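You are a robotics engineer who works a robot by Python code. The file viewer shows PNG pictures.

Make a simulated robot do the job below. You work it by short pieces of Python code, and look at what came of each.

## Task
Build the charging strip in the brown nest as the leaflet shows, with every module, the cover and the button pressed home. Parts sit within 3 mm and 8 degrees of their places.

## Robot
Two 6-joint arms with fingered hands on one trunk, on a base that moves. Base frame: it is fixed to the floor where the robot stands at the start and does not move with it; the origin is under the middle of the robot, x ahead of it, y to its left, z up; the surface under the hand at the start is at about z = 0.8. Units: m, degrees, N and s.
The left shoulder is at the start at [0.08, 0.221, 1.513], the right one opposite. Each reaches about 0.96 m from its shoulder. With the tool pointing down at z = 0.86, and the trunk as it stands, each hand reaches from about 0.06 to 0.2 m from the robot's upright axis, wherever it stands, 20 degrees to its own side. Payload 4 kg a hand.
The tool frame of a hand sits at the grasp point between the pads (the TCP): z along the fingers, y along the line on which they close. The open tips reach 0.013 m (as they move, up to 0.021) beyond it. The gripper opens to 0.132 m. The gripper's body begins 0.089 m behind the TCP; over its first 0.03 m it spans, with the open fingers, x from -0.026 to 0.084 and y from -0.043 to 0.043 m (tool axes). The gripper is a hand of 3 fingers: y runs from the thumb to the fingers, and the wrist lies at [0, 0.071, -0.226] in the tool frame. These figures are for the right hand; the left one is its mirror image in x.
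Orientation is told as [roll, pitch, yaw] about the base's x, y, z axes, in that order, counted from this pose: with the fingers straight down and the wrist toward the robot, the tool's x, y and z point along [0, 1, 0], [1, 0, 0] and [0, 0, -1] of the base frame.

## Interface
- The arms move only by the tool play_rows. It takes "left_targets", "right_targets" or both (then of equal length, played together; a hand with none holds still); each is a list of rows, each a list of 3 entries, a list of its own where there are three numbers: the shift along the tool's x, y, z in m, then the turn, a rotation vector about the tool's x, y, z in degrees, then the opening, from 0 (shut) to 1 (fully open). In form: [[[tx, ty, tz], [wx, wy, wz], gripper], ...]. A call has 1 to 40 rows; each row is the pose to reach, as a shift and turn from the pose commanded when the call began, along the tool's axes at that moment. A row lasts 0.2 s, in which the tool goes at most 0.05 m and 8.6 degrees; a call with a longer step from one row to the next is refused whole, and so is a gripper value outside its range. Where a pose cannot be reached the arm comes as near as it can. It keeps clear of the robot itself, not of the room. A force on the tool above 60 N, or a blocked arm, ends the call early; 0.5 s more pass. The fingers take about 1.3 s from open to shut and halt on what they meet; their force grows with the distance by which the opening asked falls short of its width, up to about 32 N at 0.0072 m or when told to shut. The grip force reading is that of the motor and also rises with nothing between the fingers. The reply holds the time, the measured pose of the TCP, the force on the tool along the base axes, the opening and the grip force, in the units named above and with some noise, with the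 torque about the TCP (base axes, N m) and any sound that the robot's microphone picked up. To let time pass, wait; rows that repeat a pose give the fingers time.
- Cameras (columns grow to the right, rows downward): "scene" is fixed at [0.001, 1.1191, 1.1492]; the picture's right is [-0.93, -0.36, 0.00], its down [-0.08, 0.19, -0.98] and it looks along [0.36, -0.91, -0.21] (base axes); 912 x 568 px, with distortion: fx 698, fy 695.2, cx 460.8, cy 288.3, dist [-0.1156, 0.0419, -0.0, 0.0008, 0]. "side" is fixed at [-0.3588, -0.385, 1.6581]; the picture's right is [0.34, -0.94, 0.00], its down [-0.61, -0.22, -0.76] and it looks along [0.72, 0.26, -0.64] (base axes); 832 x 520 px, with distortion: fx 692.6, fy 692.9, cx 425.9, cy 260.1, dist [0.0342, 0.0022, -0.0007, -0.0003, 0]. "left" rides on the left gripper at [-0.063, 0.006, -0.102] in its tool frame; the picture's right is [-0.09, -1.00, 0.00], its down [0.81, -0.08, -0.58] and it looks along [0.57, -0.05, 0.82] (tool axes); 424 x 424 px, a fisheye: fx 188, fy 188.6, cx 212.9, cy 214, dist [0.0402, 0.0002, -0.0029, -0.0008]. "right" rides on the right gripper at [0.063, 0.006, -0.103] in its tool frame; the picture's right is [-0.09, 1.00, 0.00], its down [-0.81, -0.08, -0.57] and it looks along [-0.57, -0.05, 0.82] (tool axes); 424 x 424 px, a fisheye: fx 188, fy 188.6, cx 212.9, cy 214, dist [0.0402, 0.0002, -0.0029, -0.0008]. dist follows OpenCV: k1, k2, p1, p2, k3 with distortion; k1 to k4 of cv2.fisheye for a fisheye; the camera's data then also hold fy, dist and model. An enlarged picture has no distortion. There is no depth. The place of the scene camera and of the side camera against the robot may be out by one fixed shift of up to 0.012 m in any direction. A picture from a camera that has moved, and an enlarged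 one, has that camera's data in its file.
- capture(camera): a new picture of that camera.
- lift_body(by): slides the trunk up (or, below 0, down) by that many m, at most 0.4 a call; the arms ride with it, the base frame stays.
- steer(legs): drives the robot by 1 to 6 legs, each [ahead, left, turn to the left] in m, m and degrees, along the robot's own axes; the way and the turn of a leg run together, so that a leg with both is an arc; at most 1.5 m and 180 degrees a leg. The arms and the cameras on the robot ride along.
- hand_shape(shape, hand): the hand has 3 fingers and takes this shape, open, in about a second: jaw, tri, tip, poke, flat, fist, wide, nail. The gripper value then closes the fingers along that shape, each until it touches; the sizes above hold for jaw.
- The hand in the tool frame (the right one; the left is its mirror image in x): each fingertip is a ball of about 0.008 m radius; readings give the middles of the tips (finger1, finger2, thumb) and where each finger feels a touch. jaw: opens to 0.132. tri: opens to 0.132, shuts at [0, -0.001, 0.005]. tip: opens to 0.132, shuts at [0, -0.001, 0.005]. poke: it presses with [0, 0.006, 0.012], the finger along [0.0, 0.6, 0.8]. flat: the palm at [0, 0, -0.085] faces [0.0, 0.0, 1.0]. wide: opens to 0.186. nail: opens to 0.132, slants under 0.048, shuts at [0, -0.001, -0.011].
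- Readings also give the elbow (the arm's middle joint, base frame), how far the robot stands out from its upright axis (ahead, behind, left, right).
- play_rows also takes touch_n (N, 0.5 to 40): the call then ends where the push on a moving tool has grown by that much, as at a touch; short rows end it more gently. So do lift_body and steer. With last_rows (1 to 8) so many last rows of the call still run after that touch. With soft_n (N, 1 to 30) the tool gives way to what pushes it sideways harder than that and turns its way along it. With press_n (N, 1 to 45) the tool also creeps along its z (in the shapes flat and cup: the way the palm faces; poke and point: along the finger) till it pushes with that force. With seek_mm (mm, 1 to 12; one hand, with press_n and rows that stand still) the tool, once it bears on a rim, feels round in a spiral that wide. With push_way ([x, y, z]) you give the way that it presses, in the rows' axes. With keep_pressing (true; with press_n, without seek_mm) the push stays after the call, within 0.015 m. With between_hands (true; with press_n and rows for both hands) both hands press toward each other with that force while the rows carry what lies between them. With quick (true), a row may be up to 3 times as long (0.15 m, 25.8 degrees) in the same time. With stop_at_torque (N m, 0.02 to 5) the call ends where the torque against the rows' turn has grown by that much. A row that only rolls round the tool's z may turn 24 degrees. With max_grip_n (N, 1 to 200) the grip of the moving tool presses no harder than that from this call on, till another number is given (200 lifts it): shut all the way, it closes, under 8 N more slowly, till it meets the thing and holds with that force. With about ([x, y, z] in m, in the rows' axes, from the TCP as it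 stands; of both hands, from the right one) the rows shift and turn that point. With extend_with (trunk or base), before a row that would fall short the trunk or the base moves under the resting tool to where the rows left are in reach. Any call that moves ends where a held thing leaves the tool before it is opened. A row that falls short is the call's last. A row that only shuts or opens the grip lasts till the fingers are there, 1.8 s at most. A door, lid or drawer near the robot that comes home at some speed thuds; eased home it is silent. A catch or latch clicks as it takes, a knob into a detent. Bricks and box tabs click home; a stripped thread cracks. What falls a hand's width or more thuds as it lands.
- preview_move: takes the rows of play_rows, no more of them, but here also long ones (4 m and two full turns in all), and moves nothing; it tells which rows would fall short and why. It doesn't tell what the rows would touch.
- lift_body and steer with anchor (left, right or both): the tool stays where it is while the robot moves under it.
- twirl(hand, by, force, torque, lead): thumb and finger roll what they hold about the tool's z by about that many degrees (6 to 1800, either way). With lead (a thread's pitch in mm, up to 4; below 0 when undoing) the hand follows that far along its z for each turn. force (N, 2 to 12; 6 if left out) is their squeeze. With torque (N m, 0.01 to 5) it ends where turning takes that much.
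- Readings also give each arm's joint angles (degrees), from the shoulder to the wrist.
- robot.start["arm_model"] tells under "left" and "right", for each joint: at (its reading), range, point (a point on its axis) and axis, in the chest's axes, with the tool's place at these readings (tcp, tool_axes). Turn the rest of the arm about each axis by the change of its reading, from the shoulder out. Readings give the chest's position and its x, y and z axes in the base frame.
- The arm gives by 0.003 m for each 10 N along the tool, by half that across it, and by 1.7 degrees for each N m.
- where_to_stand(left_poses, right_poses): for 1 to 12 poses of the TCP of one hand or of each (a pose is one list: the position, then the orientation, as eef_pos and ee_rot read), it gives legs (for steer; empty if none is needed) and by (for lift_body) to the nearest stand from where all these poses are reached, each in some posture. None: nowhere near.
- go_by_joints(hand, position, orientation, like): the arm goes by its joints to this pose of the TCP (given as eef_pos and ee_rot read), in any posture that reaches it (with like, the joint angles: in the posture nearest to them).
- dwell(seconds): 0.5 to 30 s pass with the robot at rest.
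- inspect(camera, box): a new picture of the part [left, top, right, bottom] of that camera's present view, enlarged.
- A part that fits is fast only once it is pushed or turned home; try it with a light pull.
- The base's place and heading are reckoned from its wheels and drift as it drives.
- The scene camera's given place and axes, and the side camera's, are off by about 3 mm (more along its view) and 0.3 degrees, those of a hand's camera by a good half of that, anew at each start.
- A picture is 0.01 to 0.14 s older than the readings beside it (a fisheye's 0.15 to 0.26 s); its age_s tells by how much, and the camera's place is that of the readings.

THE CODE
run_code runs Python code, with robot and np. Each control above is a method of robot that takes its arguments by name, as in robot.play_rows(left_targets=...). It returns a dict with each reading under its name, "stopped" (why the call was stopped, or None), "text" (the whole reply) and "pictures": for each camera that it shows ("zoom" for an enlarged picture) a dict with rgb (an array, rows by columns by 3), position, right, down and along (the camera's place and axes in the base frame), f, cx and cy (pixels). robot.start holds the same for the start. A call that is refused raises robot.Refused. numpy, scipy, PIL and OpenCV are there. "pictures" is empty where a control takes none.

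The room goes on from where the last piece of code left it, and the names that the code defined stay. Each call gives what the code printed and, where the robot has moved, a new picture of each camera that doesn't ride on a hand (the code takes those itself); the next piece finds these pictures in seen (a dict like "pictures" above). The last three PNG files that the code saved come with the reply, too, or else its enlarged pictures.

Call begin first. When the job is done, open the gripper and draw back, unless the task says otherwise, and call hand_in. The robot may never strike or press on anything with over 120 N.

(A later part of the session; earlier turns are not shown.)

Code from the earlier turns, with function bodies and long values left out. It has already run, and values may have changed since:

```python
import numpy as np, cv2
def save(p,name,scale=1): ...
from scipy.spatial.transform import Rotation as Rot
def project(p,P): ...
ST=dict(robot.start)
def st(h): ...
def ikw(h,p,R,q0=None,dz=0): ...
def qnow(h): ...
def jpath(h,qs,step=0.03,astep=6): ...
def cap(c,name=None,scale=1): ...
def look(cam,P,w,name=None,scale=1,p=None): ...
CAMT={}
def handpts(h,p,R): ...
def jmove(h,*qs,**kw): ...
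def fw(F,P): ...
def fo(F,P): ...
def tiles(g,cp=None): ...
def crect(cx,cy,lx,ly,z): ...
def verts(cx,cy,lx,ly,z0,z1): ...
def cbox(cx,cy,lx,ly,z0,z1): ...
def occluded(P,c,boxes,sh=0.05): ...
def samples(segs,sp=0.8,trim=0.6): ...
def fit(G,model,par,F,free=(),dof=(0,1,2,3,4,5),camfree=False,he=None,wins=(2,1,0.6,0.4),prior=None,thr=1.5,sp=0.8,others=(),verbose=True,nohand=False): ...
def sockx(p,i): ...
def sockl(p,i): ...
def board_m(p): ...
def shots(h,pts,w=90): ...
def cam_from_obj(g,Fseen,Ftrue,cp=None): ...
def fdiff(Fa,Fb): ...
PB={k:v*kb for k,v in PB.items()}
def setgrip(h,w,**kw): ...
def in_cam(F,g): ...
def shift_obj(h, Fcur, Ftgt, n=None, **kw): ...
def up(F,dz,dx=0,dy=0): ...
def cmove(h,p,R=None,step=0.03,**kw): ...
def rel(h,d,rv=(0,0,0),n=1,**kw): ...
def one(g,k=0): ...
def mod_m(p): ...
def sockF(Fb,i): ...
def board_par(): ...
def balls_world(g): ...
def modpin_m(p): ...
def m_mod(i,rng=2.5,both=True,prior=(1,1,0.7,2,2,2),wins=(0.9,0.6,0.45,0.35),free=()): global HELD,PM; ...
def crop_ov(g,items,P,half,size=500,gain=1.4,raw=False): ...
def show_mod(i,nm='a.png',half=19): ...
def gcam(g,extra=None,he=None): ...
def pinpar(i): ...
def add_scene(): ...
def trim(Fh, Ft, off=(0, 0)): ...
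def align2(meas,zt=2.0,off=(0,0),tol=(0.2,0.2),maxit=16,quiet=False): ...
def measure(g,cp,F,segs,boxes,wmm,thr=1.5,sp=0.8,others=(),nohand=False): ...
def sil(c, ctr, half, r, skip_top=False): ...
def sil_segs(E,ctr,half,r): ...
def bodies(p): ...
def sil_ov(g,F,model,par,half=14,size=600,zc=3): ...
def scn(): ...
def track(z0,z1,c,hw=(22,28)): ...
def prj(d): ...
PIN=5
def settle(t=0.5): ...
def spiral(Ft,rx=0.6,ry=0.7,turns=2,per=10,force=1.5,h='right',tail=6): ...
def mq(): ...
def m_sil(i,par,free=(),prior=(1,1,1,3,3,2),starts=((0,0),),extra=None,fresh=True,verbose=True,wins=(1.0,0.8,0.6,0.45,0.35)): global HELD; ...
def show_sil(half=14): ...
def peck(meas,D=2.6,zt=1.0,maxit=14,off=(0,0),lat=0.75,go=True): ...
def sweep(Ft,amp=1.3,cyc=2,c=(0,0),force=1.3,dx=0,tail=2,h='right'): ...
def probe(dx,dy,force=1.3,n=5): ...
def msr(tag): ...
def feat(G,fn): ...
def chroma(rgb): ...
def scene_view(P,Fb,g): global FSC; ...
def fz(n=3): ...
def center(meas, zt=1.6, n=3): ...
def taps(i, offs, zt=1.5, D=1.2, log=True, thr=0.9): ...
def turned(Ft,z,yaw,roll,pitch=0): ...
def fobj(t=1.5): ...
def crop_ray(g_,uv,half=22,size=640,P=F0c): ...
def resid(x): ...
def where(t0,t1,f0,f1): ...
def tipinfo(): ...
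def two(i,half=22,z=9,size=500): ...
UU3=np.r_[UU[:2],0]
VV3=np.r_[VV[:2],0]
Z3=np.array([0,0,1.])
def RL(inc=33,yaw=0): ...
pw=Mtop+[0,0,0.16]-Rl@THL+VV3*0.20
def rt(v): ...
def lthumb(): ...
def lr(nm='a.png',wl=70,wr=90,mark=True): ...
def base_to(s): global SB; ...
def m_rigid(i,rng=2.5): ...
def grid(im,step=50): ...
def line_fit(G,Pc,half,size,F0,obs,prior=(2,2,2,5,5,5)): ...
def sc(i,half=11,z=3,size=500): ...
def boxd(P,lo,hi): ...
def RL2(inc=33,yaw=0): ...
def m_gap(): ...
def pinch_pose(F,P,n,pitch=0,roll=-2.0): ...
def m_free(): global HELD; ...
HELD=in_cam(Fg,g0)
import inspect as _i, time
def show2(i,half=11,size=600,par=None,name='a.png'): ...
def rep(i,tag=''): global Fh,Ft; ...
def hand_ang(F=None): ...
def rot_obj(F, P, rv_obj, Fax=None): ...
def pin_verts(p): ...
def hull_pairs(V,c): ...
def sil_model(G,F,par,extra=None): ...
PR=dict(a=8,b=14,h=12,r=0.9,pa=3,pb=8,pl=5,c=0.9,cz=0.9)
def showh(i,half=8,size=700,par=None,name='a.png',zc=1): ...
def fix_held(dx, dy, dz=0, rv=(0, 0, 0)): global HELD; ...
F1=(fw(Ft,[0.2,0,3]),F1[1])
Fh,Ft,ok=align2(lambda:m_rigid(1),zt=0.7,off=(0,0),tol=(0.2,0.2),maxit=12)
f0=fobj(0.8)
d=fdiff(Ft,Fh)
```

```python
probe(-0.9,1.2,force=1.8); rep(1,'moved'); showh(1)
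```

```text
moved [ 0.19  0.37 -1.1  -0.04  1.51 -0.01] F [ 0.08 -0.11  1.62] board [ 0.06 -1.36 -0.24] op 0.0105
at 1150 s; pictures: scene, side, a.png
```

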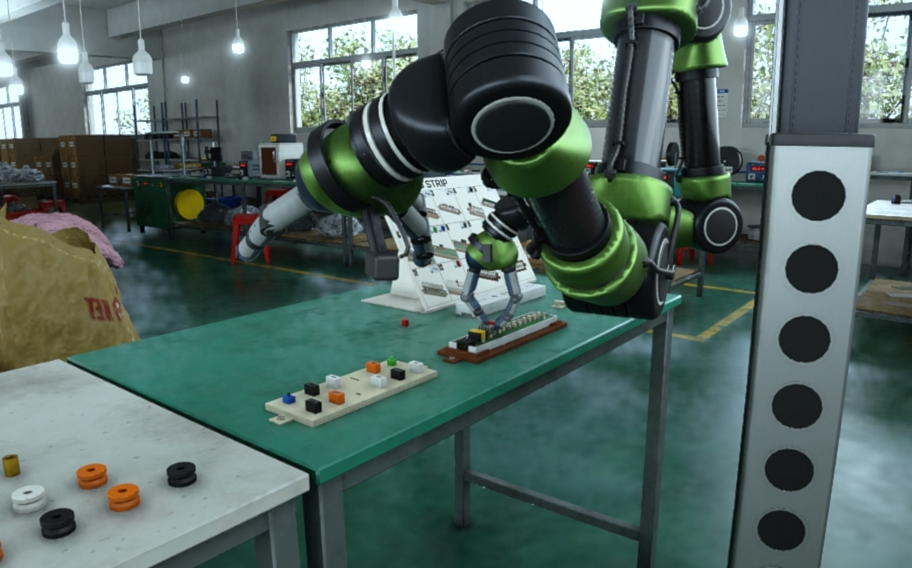

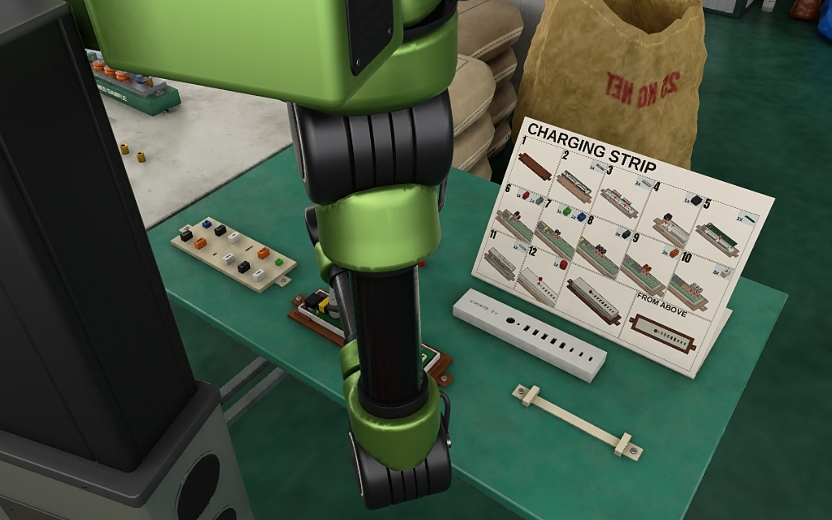

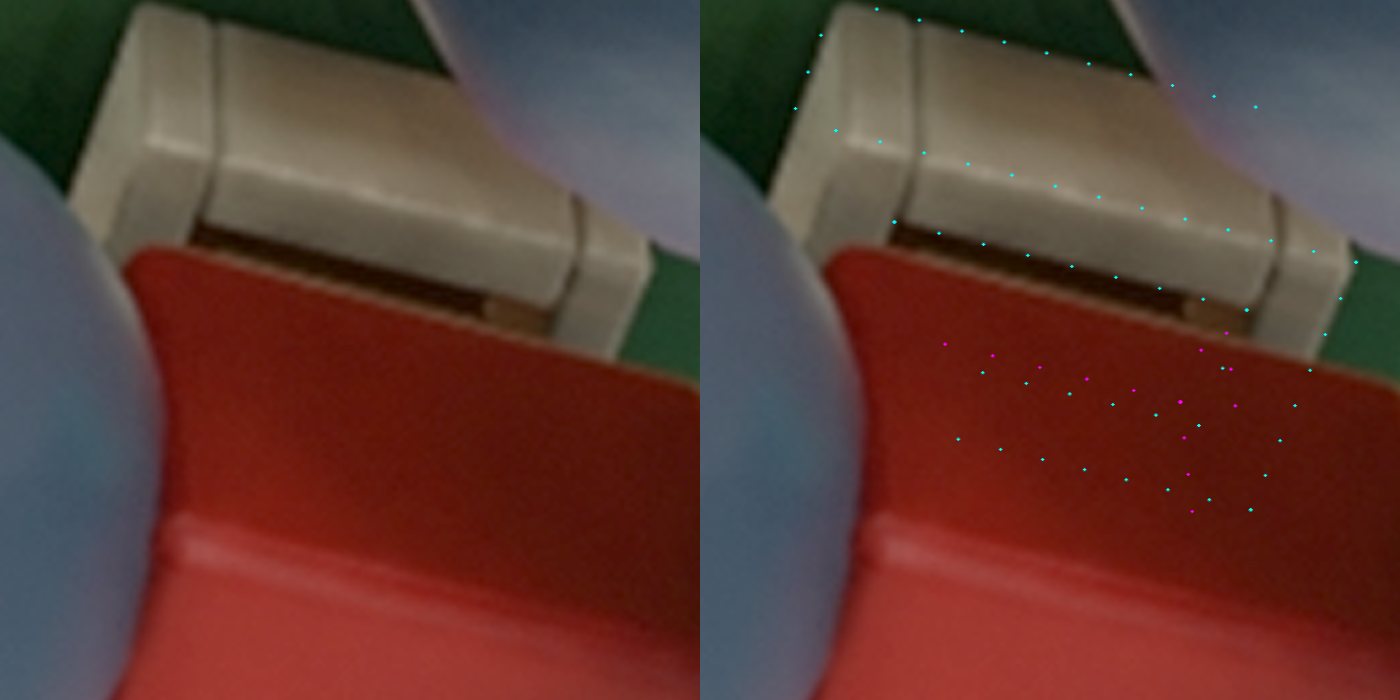

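```python
rel('right',[0,0,0.005],n=2); rep(1,'lifted'); showh(1)
print(pw, CAMT['left'])
```

```text
lifted [-0.41 -0.06  3.18 -0.08  1.49 -0.01] F [-0.14  0.05  0.01] board [ 0.3  -0.95 -0.86] op 0.0104
[0.5101 0.3463 1.0472] (array([-0.0631,  0.0074, -0.1017]), array([[-0.0934,  0.816 ,  0.5704],
       [-0.9956, -0.0763, -0.0538],
       [-0.0004, -0.573 ,  0.8196]]))
at 1153 s; pictures: scene, side, a.png
```

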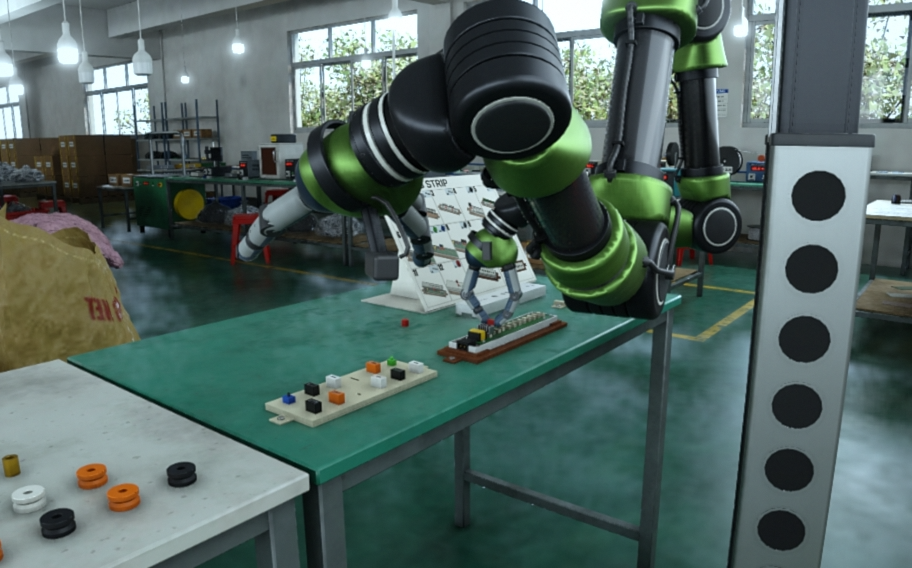

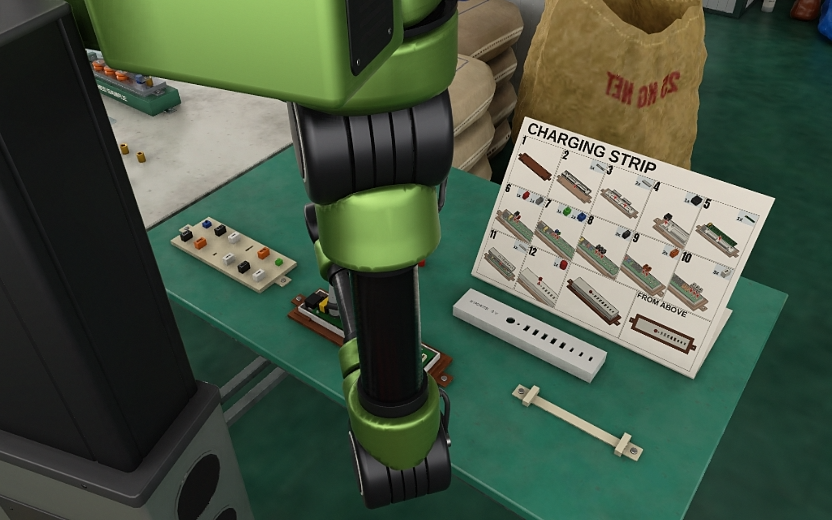

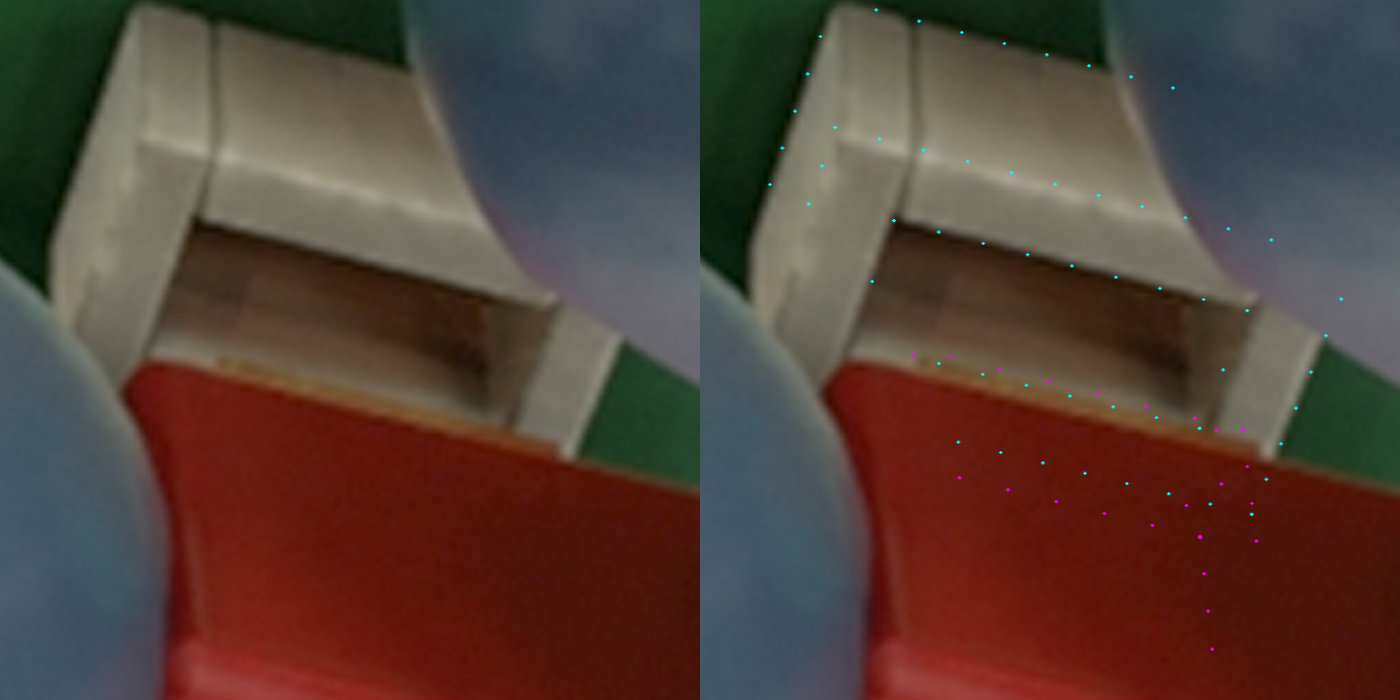

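```python
def lcam_pose(Fs,c,inc,yaw):
    R=RL(inc,yaw); return fw(Fs,c)-R@CAMT['left'][0],R
q0=qnow('left')
for c,inc,yaw in [((-70,130,14),28,-12),((-70,130,14),33,-12),((-70,130,14),28,0),((-80,125,14),25,-8),((-60,130,14),28,-18),((-70,130,14),38,-12)]:
    p,R=lcam_pose(Ft,c,inc,yaw); q,e=ikw('left',p,R,q0); Rc=R@CAMT['left'][1]; v=Rc.T@(Ft[0]-fw(Ft,c))
    print(c,inc,yaw,p.round(3),np.round(q,0),round(e,4),'view',np.degrees([np.arctan2(v[0],v[2]),np.arctan2(v[1],v[2])]).round(0),'tcp in sock',fo(Ft,p).round(0))
print(ST.get('left_elbow'),ST.get('right_elbow'))
```

```text
(-70, 130, 14) 28 -12 [ 0.468 -0.055  0.849] [ -16.    7.    0.   80. -113.   60.   -9.] 0.0 view [-53. -22.] tcp in sock [ 48. 113.  22.]
(-70, 130, 14) 33 -12 [ 0.468 -0.055  0.839] [ -17.    7.    0.   82. -118.   59.   -8.] 0.0 view [-53. -17.] tcp in sock [ 49. 113.  11.]
(-70, 130, 14) 28 0 [ 0.492 -0.063  0.849] [ -17.    4.    0.   84. -117.   48.   -1.] 0.0 view [-65. -28.] tcp in sock [ 49. 138.  22.]
(-80, 125, 14) 25 -8 [ 0.474 -0.046  0.855] [ -14.    6.    0.   82. -111.   58.   -8.] 0.0 view [-53. -25.] tcp in sock [ 39. 116.  28.]
(-60, 130, 14) 28 -18 [ 0.454 -0.059  0.849] [ -16.    9.    0.   78. -112.   65.  -12.] 0.0 view [-51. -21.] tcp in sock [ 56. 101.  22.]
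(-70, 130, 14) 38 -12 [ 0.468 -0.054  0.828] [ -18.    6.    0.   84. -124.   58.   -7.] 0.0 view [-53. -11.] tcp in sock [ 48. 113.   1.]
[0.1106, 0.3992, 1.0223] [0.0419, -0.209, 1.0036]
at 1153 s; pictures: none, as the robot has not moved
```

```python
rel('right',Ft[1]@np.array([4,0,9])*1e-3,n=2)
setgrip('left',0.01)
p,R=lcam_pose(Ft,(-70,130,14),28,-12)
pa=p+0.10*VV3+0.02*UU3+[0,0,0.12]
qa,e=ikw('left',pa,R,np.array([-5,7,0,85,-113,60,-9.])); print(qa,e)
qw,e=ikw('left',np.array(pw),RL(33,0),qnow('left')); print(qw,e)
P,Q=jpath('left',[qw,qa]); print(len(P),min(handpts('left',a,b)[:,2].min() for a,b in P), np.round([a for a,b in P][::4],2).tolist())
jmove('left',qw,qa); st('left'); st('right')
```

```text
[  -2.8594   12.255     0.       93.8234 -115.8207   79.271     3.2891] 2.218608968885722e-10
[  34.7972   21.3647    0.       97.1851 -109.7372  106.1143    1.9679] 3.2064436176655016e-08
23 0.9320239985361961 [[0.33, 0.59, 1.06], [0.42, 0.51, 1.06], [0.49, 0.41, 1.05], [0.52, 0.32, 1.04], [0.54, 0.2, 1.01], [0.53, 0.08, 0.98]]
left [0.5174 0.0334 0.9687] [61.8, 0.0, 152.3] F [0.1, 0.3, 0.4] M [0.02, 0.01, 0.0] op 0.0104 gf 0.0 q [-3.2, 11.7, 0.0, 95.2, -116.3, 79.1, 4.0] ch [0.0156, 0.0497, 1.3741]
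right [0.3742 0.0121 0.8569] [-5.1, -2.0, -172.3] F [0.5, -0.1, 0.2] M [0.04, 0.02, -0.02] op 0.0104 gf 3.2 q [-35.4, -15.6, 0.0, 125.8, -13.5, -74.3, -151.2] ch [0.0156, 0.0497, 1.3741]
at 1162 s; pictures: scene, side
```

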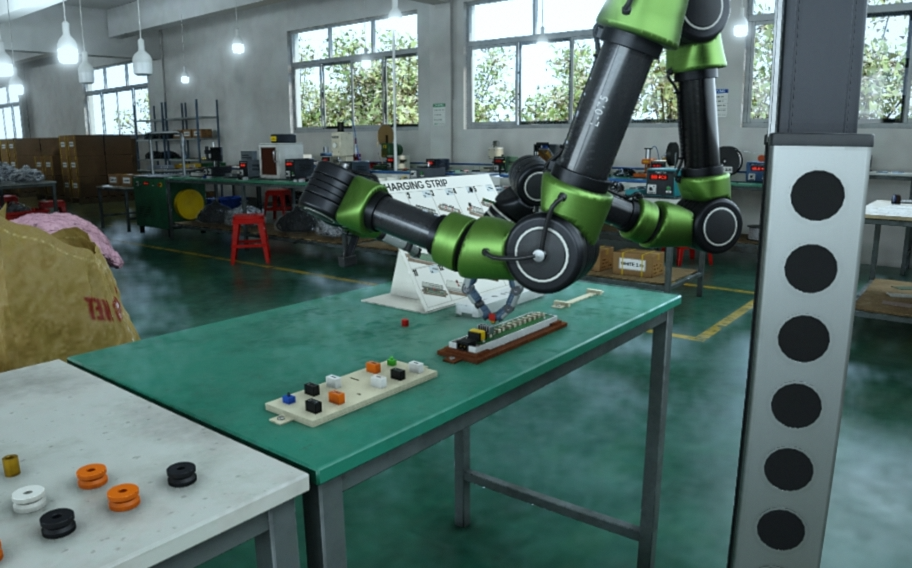

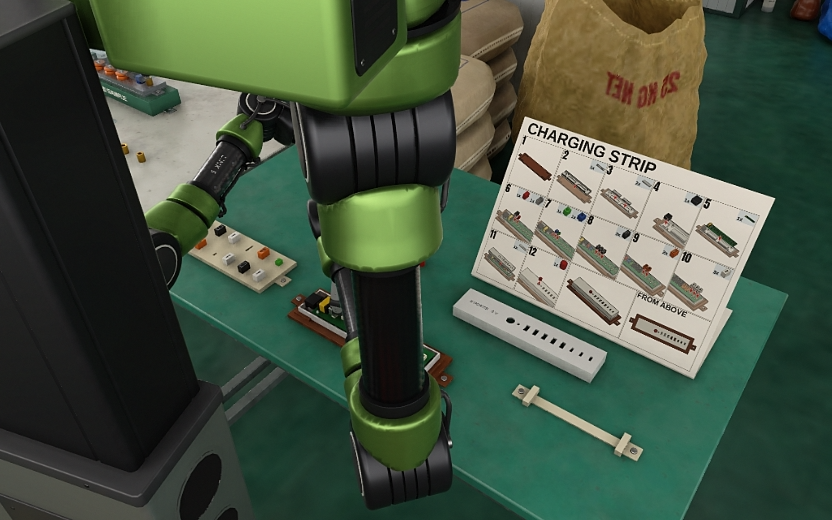

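```python
cmove('left',p+0.02*UU3+[0,0,0.02],R,step=0.02); r=cmove('left',p,R,step=0.008,touch_n=3); print(r['stopped']); st('left'); st('right'); settle(0.5)
f=cap('left'); z=look('left',fw(Ft,[2,0,10]),71,p=f)
save(np.hstack([cv2.resize(f['rgb'],(848,848),interpolation=cv2.INTER_CUBIC),cv2.resize(z['rgb'],(848,848),interpolation=cv2.INTER_CUBIC)]),'a.png'); print(z['rgb'].shape,z['f'])
```

```text
None
left [ 0.4673 -0.0545  0.848 ] [61.7, 0.0, 152.1] F [0.2, -0.2, 0.6] M [0.0, 0.02, 0.03] op 0.0104 gf 0.0 q [-15.8, 6.1, 0.0, 82.2, -113.6, 60.0, -8.4] ch [0.0154, 0.0496, 1.3741]
right [0.3743 0.012  0.8569] [-5.1, -2.0, -172.3] F [-0.3, -1.3, 0.3] M [0.01, 0.01, -0.03] op 0.0104 gf 3.0 q [-35.3, -15.6, 0.0, 125.8, -13.4, -74.3, -151.2] ch [0.0154, 0.0496, 1.3741]
(424, 424, 3) 198.8
at 1167 s; pictures: scene, side, a.png
```

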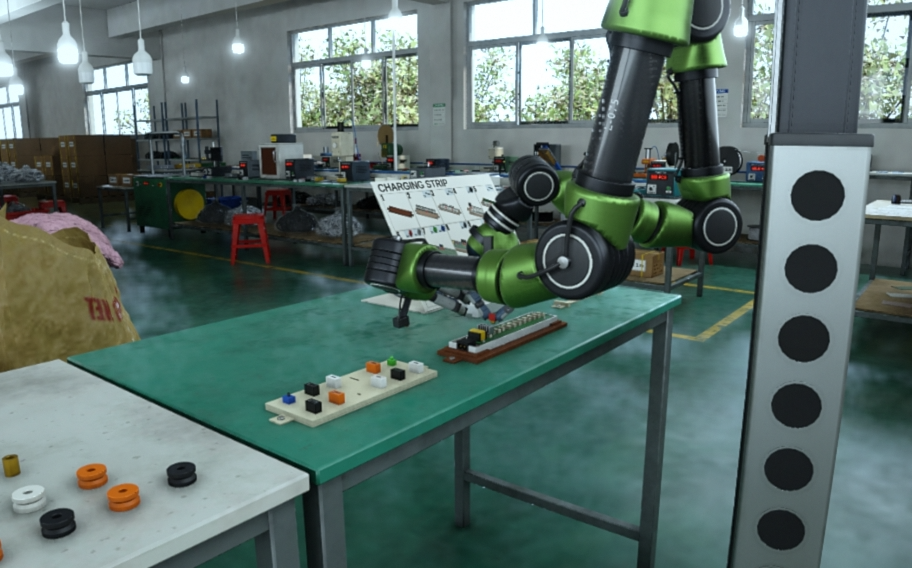

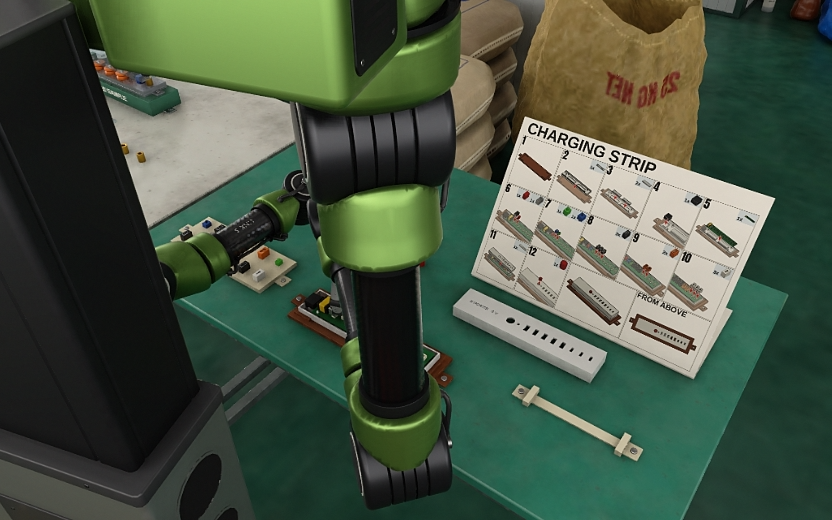

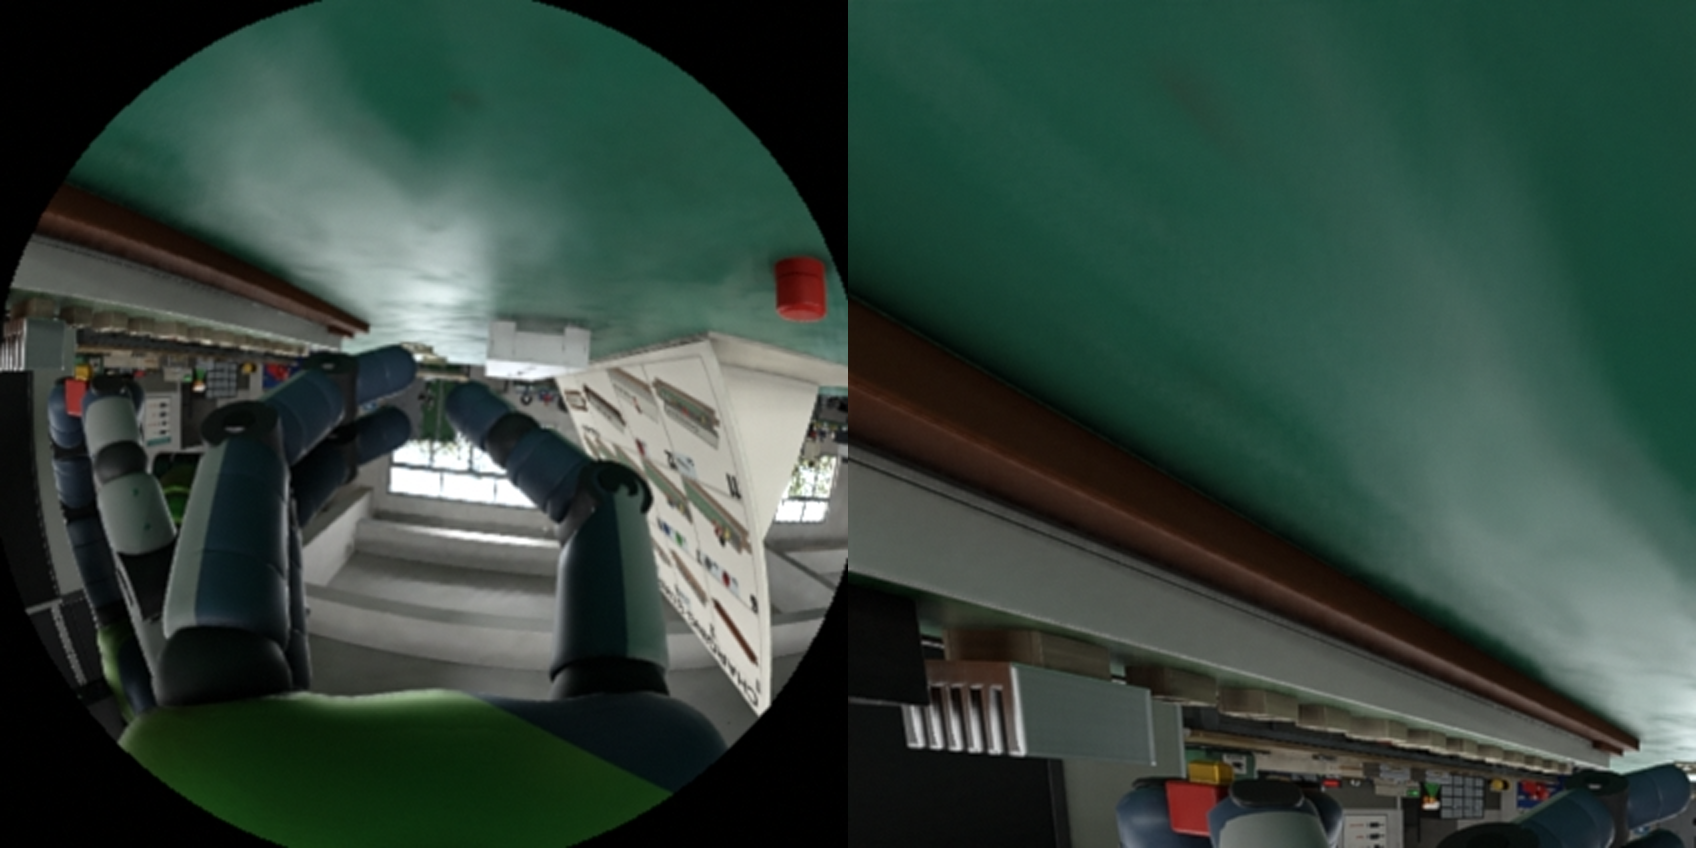

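```python
zs=[look('left',fw(Ft,[2,0,8]),w,p=f) for w in (16,24,34)]
for z in zs: print(z['f'],z['cx'],z['cy'],np.round(z['along'],3),np.round(f['along'],3))
save(np.hstack([cv2.resize(z['rgb'][::-1,::-1],(600,600),interpolation=cv2.INTER_CUBIC) for z in zs]),'a.png')
```

```text
1581.7 2268.0 684.0 [-0.419 -0.9    0.116] [-0.419 -0.9    0.116]
1204.1 1789.1 576.9 [-0.419 -0.9    0.116] [-0.419 -0.9    0.116]
839.6 1326.9 473.8 [-0.419 -0.9    0.116] [-0.419 -0.9    0.116]
at 1167 s; pictures: a.png
```

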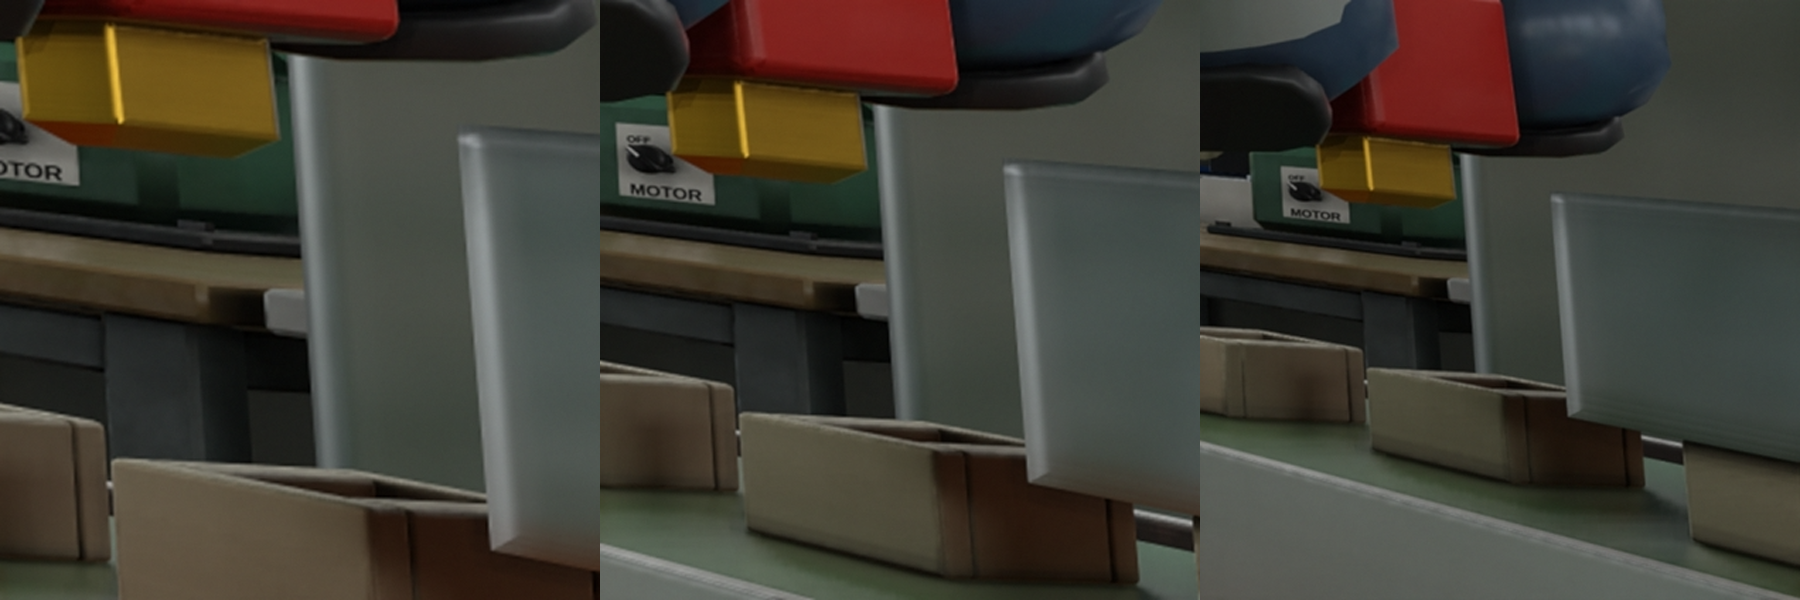

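```python
def rect_view(g,P,half,size=700,gain=1.5):
    cp=gcam(g); d=P-cp[0]; L=np.linalg.norm(d); d=d/L; rt=np.cross(d,Z3); rt/=np.linalg.norm(rt); dn=np.cross(d,rt)
    vc=dict(position=cp[0],right=rt,down=dn,along=d,f=size/2/(half*1e-3)*L,cx=size/2,cy=size/2)
    u,v=np.meshgrid(np.arange(size),np.arange(size)); Pw=cp[0]+(((u-size/2)/vc['f'])[...,None]*rt+((v-size/2)/vc['f'])[...,None]*dn+d)*L
    im=np.zeros((size,size,3),'uint8')
    for t in sorted(tiles(g),key=lambda t:t['f']):
        uv=project(t,Pw).astype('float32'); H_,W_=t['rgb'].shape[:2]; ok=(uv>=0).all(-1)&(uv[...,0]<=W_-1)&(uv[...,1]<=H_-1)
        im[ok]=cv2.remap(np.asarray(t['rgb']).astype('uint8'),uv[...,0],uv[...,1],cv2.INTER_CUBIC)[ok]
    vc['rgb']=(255*(im/255.)**(1/gain)).astype('uint8'); return vc
def draw_on(vc,g,items,sp=0.5):
    im=vc['rgb'].copy(); cp=gcam(g)
    for (F,model,par),col in zip(items,[(255,0,255),(0,255,255),(255,255,0)]):
        sg,bx=model(par); sg=np.array(sg,float); I,Tt=samples(sg,sp,0.0); Q=sg[I,0]+(sg[I,1]-sg[I,0])*Tt[:,None]; v=~occluded(Q,fo(F,cp[0]),bx)
        for F2,m2,p2 in items:
            if F2 is not F: v&=~occluded(fo(F2,fw(F,Q)),fo(F2,cp[0]),m2(p2)[1],0.2)
        for a in project(vc,fw(F,Q[v])):
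            if (a>=0).all() and (a<len(im)).all(): cv2.circle(im,(int(round(a[0]*16)),int(round(a[1]*16))),18,col,-1,cv2.LINE_AA,4)
    return im
def pin_m(p):
    V=pin_verts(p); S=[[V[4+k],V[4+(k+1)%4]] for k in range(4)]+[[V[8+k],V[8+(k+1)%4]] for k in range(4)]+[[V[k],V[k+4]] for k in range(8)]
    return S+crect(0,0,p['a'],p['b'],0)+crect(0,0,p['a'],p['b'],p['h'])+verts(0,0,p['a'],p['b'],0,p['h']),[cbox(0,0,p['a'],p['b'],0,p['h']),cbox(0,0,p['pa'],p['pb'],-p['pl']+p['cz'],0),cbox(0,0,p['pa']-2*p['c'],p['pb']-2*p['c'],-p['pl'],0)]
Fh,Ft=m_rigid(1)
gl=shots('left',[fw(Ft,[0,0,-1]),fw(Ft,[4,0,14]),fw(Ft,[22,0,-1])],22)
vc=rect_view(gl,fw(Ft,[4,0,8]),18,900)
save(draw_on(vc,gl,[(m_mod.Fh,pin_m,PR),(m_mod.Fb,board_m,board_par())]),'a.png')
```

```text
at 1167 s; pictures: scene, side, a.png
```

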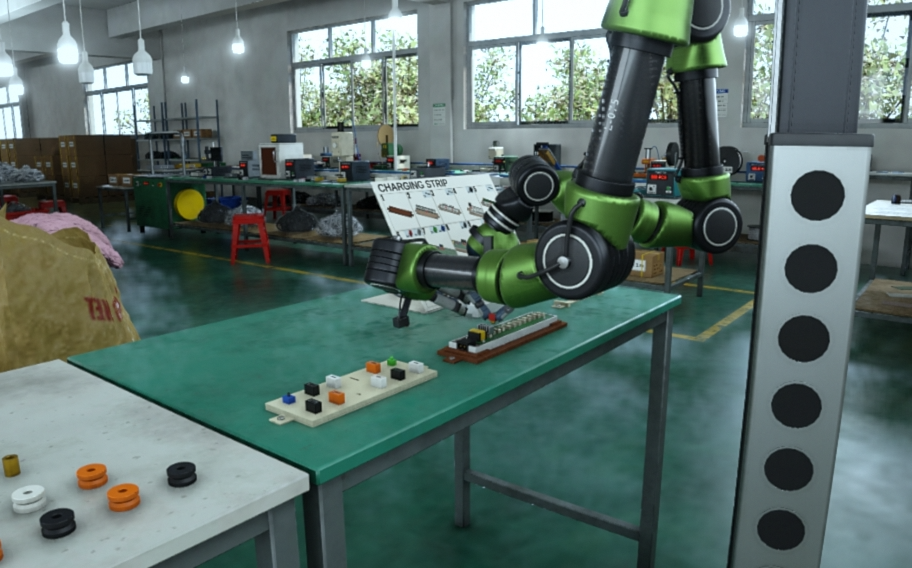

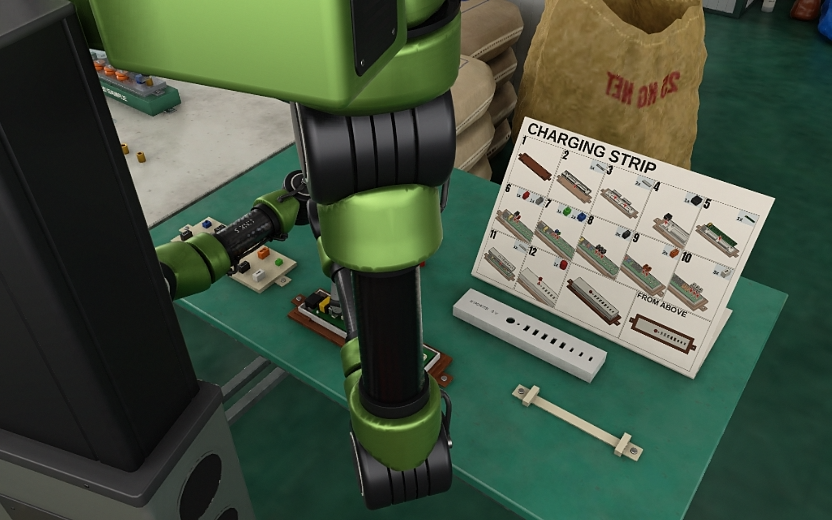

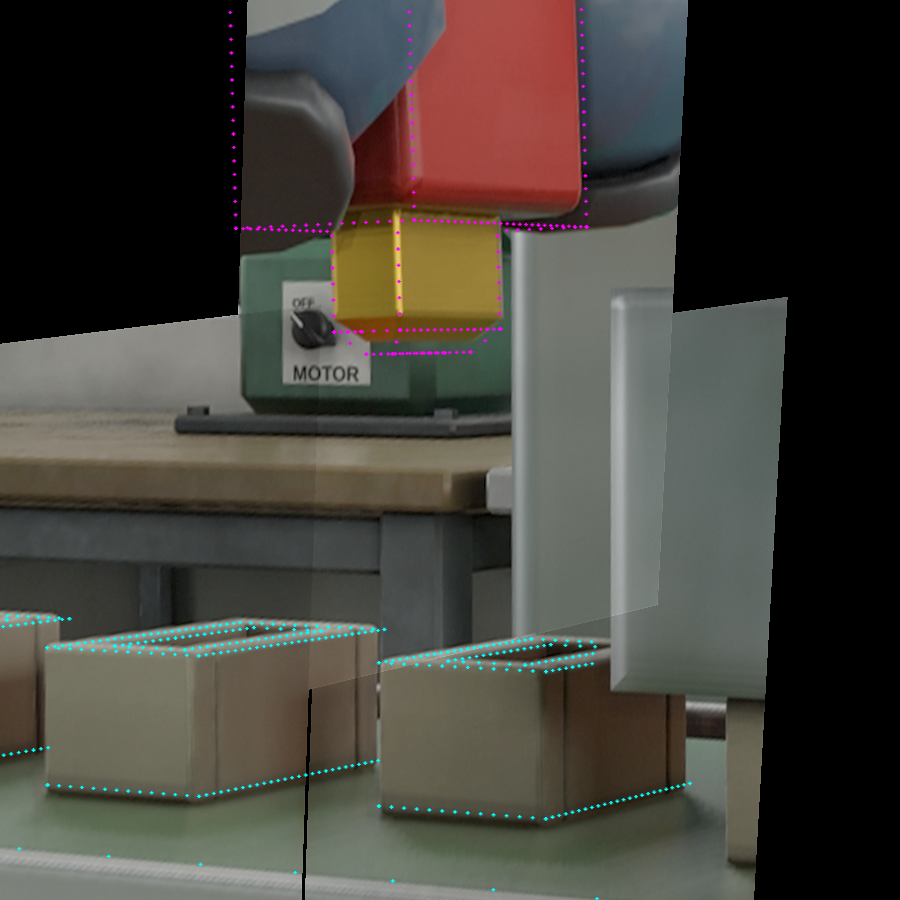

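```python
def sock_m(p):
    sg=[]; bx=list(p['extra'])
    for i in range(12): bx.append(cbox(sockx(PB,i),0,p['sw']-0.3,sockl(PB,i)-0.3,0,p['sh']))
    for i in p['use']:
        x,l=sockx(PB,i),sockl(PB,i)+p['dl']; w=p['sw']; h=p['sh']
        sg+=[[(x+w/2,l/2,0.6),(x+w/2,l/2,h-0.6)],[(x-w/2,-l/2,0.6),(x-w/2,-l/2,h-0.6)],[(x+w/2,l/2,h),(x+w/2,-l/2,h)],[(x+w/2,-l/2,h),(x-w/2,-l/2,h)],[(x-w/2,l/2,0),(x+w/2,l/2,0)],[(x-w/2,l/2,0),(x-w/2,-l/2,0)]]
    return sg,bx
def left_view(i,Fb,Fm,g,tiles_=3):
    Ft=sockF(Fb,i); Pm=fw(Fm,[0,0,-1.5]); pts=[fw(Ft,[0,0,-2]),Pm,fw(Fm,[-2,0,7])]+([fw(Ft,[16,0,-2])] if i<11 else [])
    gl=shots('left',pts,22); B=balls_world(g); B[:,3]+=0.0012; gl['balls']=B
    par=dict(sw=PB['sw']-0.1,sh=PB['sh'],dl=-0.1,extra=board_par()['extra'],use=[j for j in(i,i+1) if j<12])
    oth=[(Fm,[cbox(0,0,PR['a'],PR['b'],0,PR['h']),cbox(0,0,3,PR['pb'],-5,0)])]
    global LOFF
    c,R=gcam(gl); gl['pose']=(c+LOFF,R); cp=gl['pose']
    F1,_,inf=fit([gl],sock_m,par,Fb,dof=(0,1,2),prior=(1,0.5,1,1,1,1),wins=(0.9,0.6,0.4,0.25,0.2),sp=0.3,others=oth,verbose=False)
    gl['pose']=cam_from_obj(gl,F1,Fb,cp=cp); gl['inf']=inf; LOFF=gl['pose'][0]-c; return gl
LOFF=np.zeros(3)
def two_model(G,F,par):
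    base=sil_model(G,F,par); sels=[list(g['sel']) for g in G]; n=len(base(par)[0]); ex=[(4,5),(5,6),(1,5),(5,9)]
    G[1]['sel']=sels[1]+list(range(n,n+len(ex)))
    def model(p):
        S,B=base(p); V=pin_verts(p); return S+[[V[a],V[b]] for a,b in ex],B
    return model
def m_two(i,free=(),starts=((0,0),),prior=(1,1,1,3,3,3),wins=(0.8,0.6,0.4,0.3,0.2),fresh=True,verbose=False,keep=True):
    global HELD,Fh,Ft
    if fresh: m_rigid(i); m_mod.G=[one(m_mod.g),left_view(i,m_mod.Fb,m_mod.Fh,m_mod.g)]
    G=m_mod.G; Ft=sockF(m_mod.Fb,i); oth=[(m_mod.Fb,board_m(board_par())[1])]; F0=m_mod.Fh; out=[]
    for r_,p_ in starts:
        Rr=Rot.from_euler('xy',[r_,p_],degrees=True).as_matrix(); pv=np.array([0,0,PR['h']-3]); Fq=(fw(F0,pv-Rr@pv),F0[1]@Rr); model=two_model(G,Fq,PR)
        F1,p1,inf=fit(G,model,PR,Fq,free=free,prior=prior,wins=wins,sp=0.25,others=oth,verbose=False); out.append((inf['n']*inf['inl']/(1+5*inf['med']),F1,p1,inf))
    out.sort(key=lambda a:-a[0])
    if verbose:
        for sc,F1,p1,inf in out[:3]: print('   ',round(sc),inf['n'],round(inf['inl'],2),round(inf['med'],3),fdiff(Ft,up(F1,-PIN)).round(2),inf['sd'].round(2),{k:round(float(p1[k]),2) for k in free})
    sc,F1,p1,inf=out[0]; m_two.inl=inf['inl']; m_two.par=p1; m_mod.Fh=F1; m_two.model=two_model(G,F1,p1)
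    if keep: HELD=in_cam(F1,m_mod.g)
    Fh=up(F1,-PIN); return Fh,Ft
def show_two(i,half=9,size=700,name='a.png',zc=None,ov=True):
    G=m_mod.G; Ft=sockF(m_mod.Fb,i); zc=(max(0,fdiff(Ft,m_mod.Fh)[2]-5)*0.6+2.5) if zc is None else zc; out=[]
    par=dict(sw=PB['sw']-0.1,sh=PB['sh'],dl=-0.1,extra=board_par()['extra'],use=[j for j in(i,i+1) if j<12])
    for k,g in enumerate(G):
        m1=lambda p,g=g:(np.array(m_two.model(p)[0],float)[g['sel']],m_two.model(p)[1])
        if k==0: out.append(crop_ov(g,[(m_mod.Fh,m1,m_two.par),(m_mod.Fb,board_m,board_par())],fw(m_mod.Fh,[0,0,2]),half+2,size,raw=not ov))
        else:
            vc=rect_view(g,fw(Ft,[fdiff(Ft,m_mod.Fh)[0]*0.7,0,zc]),half,size); out.append(draw_on(vc,g,[(m_mod.Fh,m1,m_two.par),(m_mod.Fb,sock_m,par)]) if ov else vc['rgb'])
    save(np.hstack(out),name)
t0=time.time(); m_two(1,verbose=True); print(time.time()-t0,LOFF*1e3,m_mod.G[1]['inf']['inl'])
m_two(1,verbose=True,fresh=False,free=('pa','pb','pl','c','cz','h','r'),wins=(0.4,0.3,0.2,0.2),keep=False)
show_two(1,half=14,size=800)
```

```text
217 297 0.85 0.032 [ 4.8   0.71 12.17  0.6   2.58 -1.5 ] [0.03 0.05 0.02 0.29 0.22 0.49] {}
12.0497145652771 [-0.3009  0.0659 -0.2018] 0.9317073170731708
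    238 289 0.91 0.02 [ 4.8   0.72 12.18  0.78  2.71 -2.05] [0.03 0.1  0.06 0.44 0.38 0.48] {'pa': 2.91, 'pb': 8.09, 'pl': 4.97, 'c': 1.02, 'cz': 0.85, 'h': 12.1, 'r': 0.96}
at 1168 s; pictures: scene, side, a.png
```

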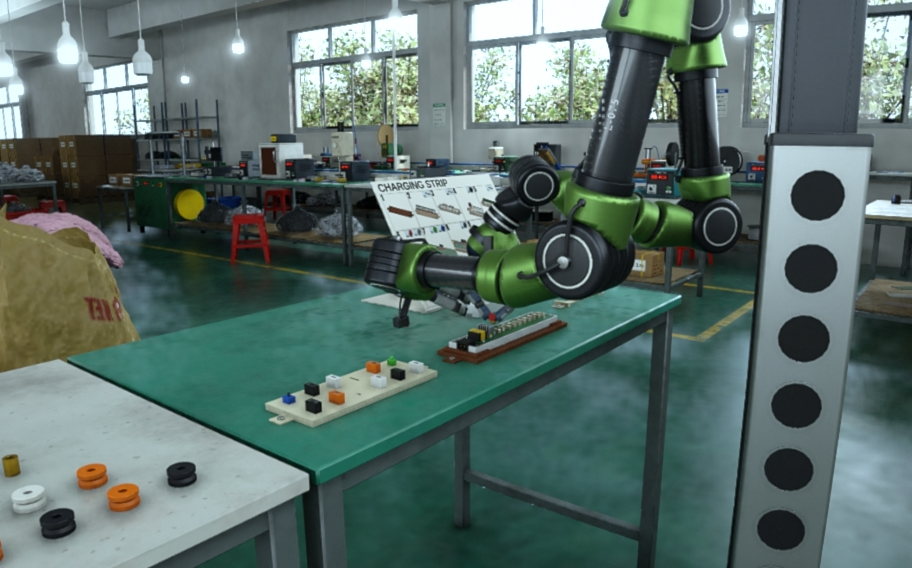

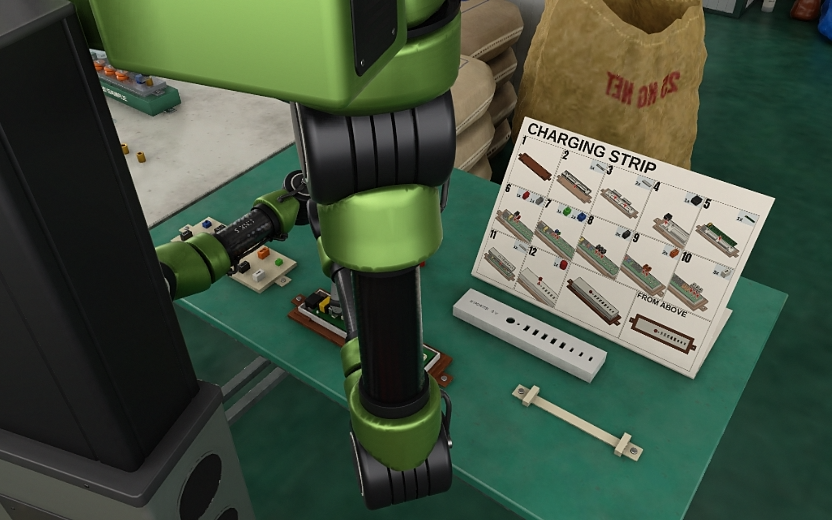

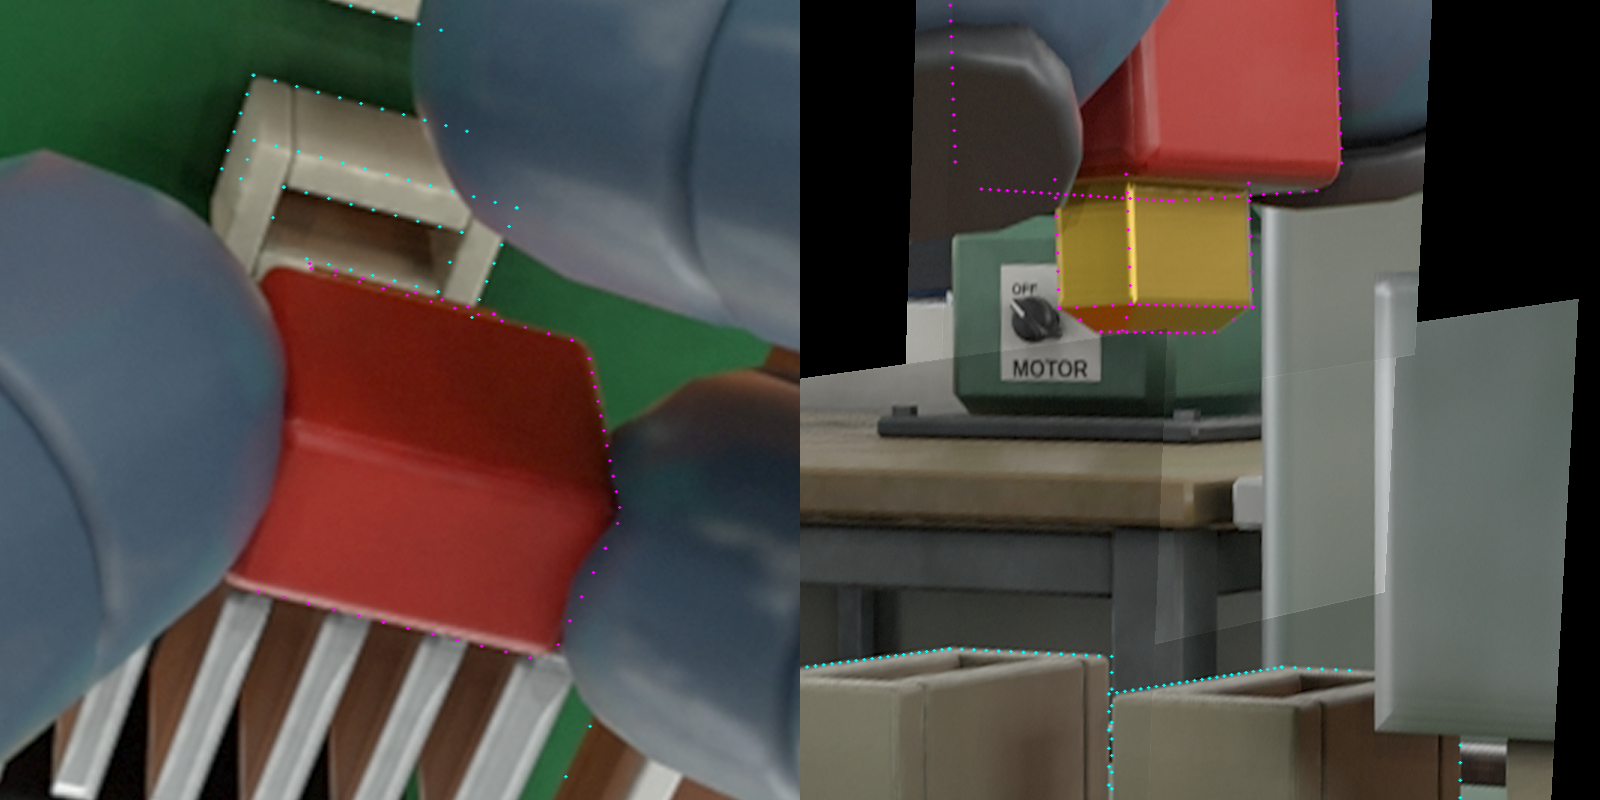

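```python
PR=dict(a=8,b=14,h=12,r=0.95,pa=3,pb=8,pl=5,c=0.95,cz=0.9)
Fh,Ft=m_two(1,fresh=False,verbose=True)
shift_obj('right',Fh,up(Ft,4,0.3),n=3)
Fh,Ft=m_two(1,verbose=True)
Fh,Ft,ok=align2(lambda:m_rigid(1),zt=0.7,off=(0,0),tol=(0.2,0.2),maxit=12)
Fh,Ft=m_two(1,verbose=True); show_two(1,name='b.png')
f0=fobj(0.8); d=fdiff(Ft,Fh)
rel('right',Ft[1]@np.array([-d[0],-d[1],-(d[2]+1.8)])*1e-3,n=3); rep(1,'down')
m_mod.G=[one(m_mod.g),left_view(1,m_mod.Fb,m_mod.Fh,m_mod.g)]; m_two(1,verbose=True,fresh=False,keep=False,wins=(1.2,0.8,0.6,0.4,0.3,0.2)); show_two(1)
```

```text
214 288 0.85 0.03 [ 4.8   0.7  12.17  0.65  2.5  -1.48] [0.03 0.05 0.02 0.28 0.22 0.5 ] {}
    156 195 0.94 0.034 [-1.42 -0.06  4.45 -0.34  0.38  0.29] [0.04 0.08 0.04 0.55 0.32 0.51] {}
  aligned 4 [ 0.04 -0.06  0.56 -0.31  0.39  0.33]
   [[-1.4, -0.09, 4.42], [0.48, -0.26, 1.07], [-0.46, -0.09, -0.03], [0.04, -0.06, 0.56]]
    146 182 0.91 0.028 [-0.21 -0.94  0.39 -3.93  0.52  2.6 ] [0.05 0.09 0.05 0.61 0.32 0.54] {}
down [-0.15 -0.16 -0.97 -3.96  0.5   2.62] F [ 0.16 -0.46  1.87] board [ 1.06 -0.73  0.36] op 0.0104
    115 143 0.9 0.024 [-0.14 -0.34 -0.91 -3.25 -1.49  0.51] [0.13 0.14 0.17 0.87 0.66 0.81] {}
at 1180 s; pictures: scene, side, b.png, a.png
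```

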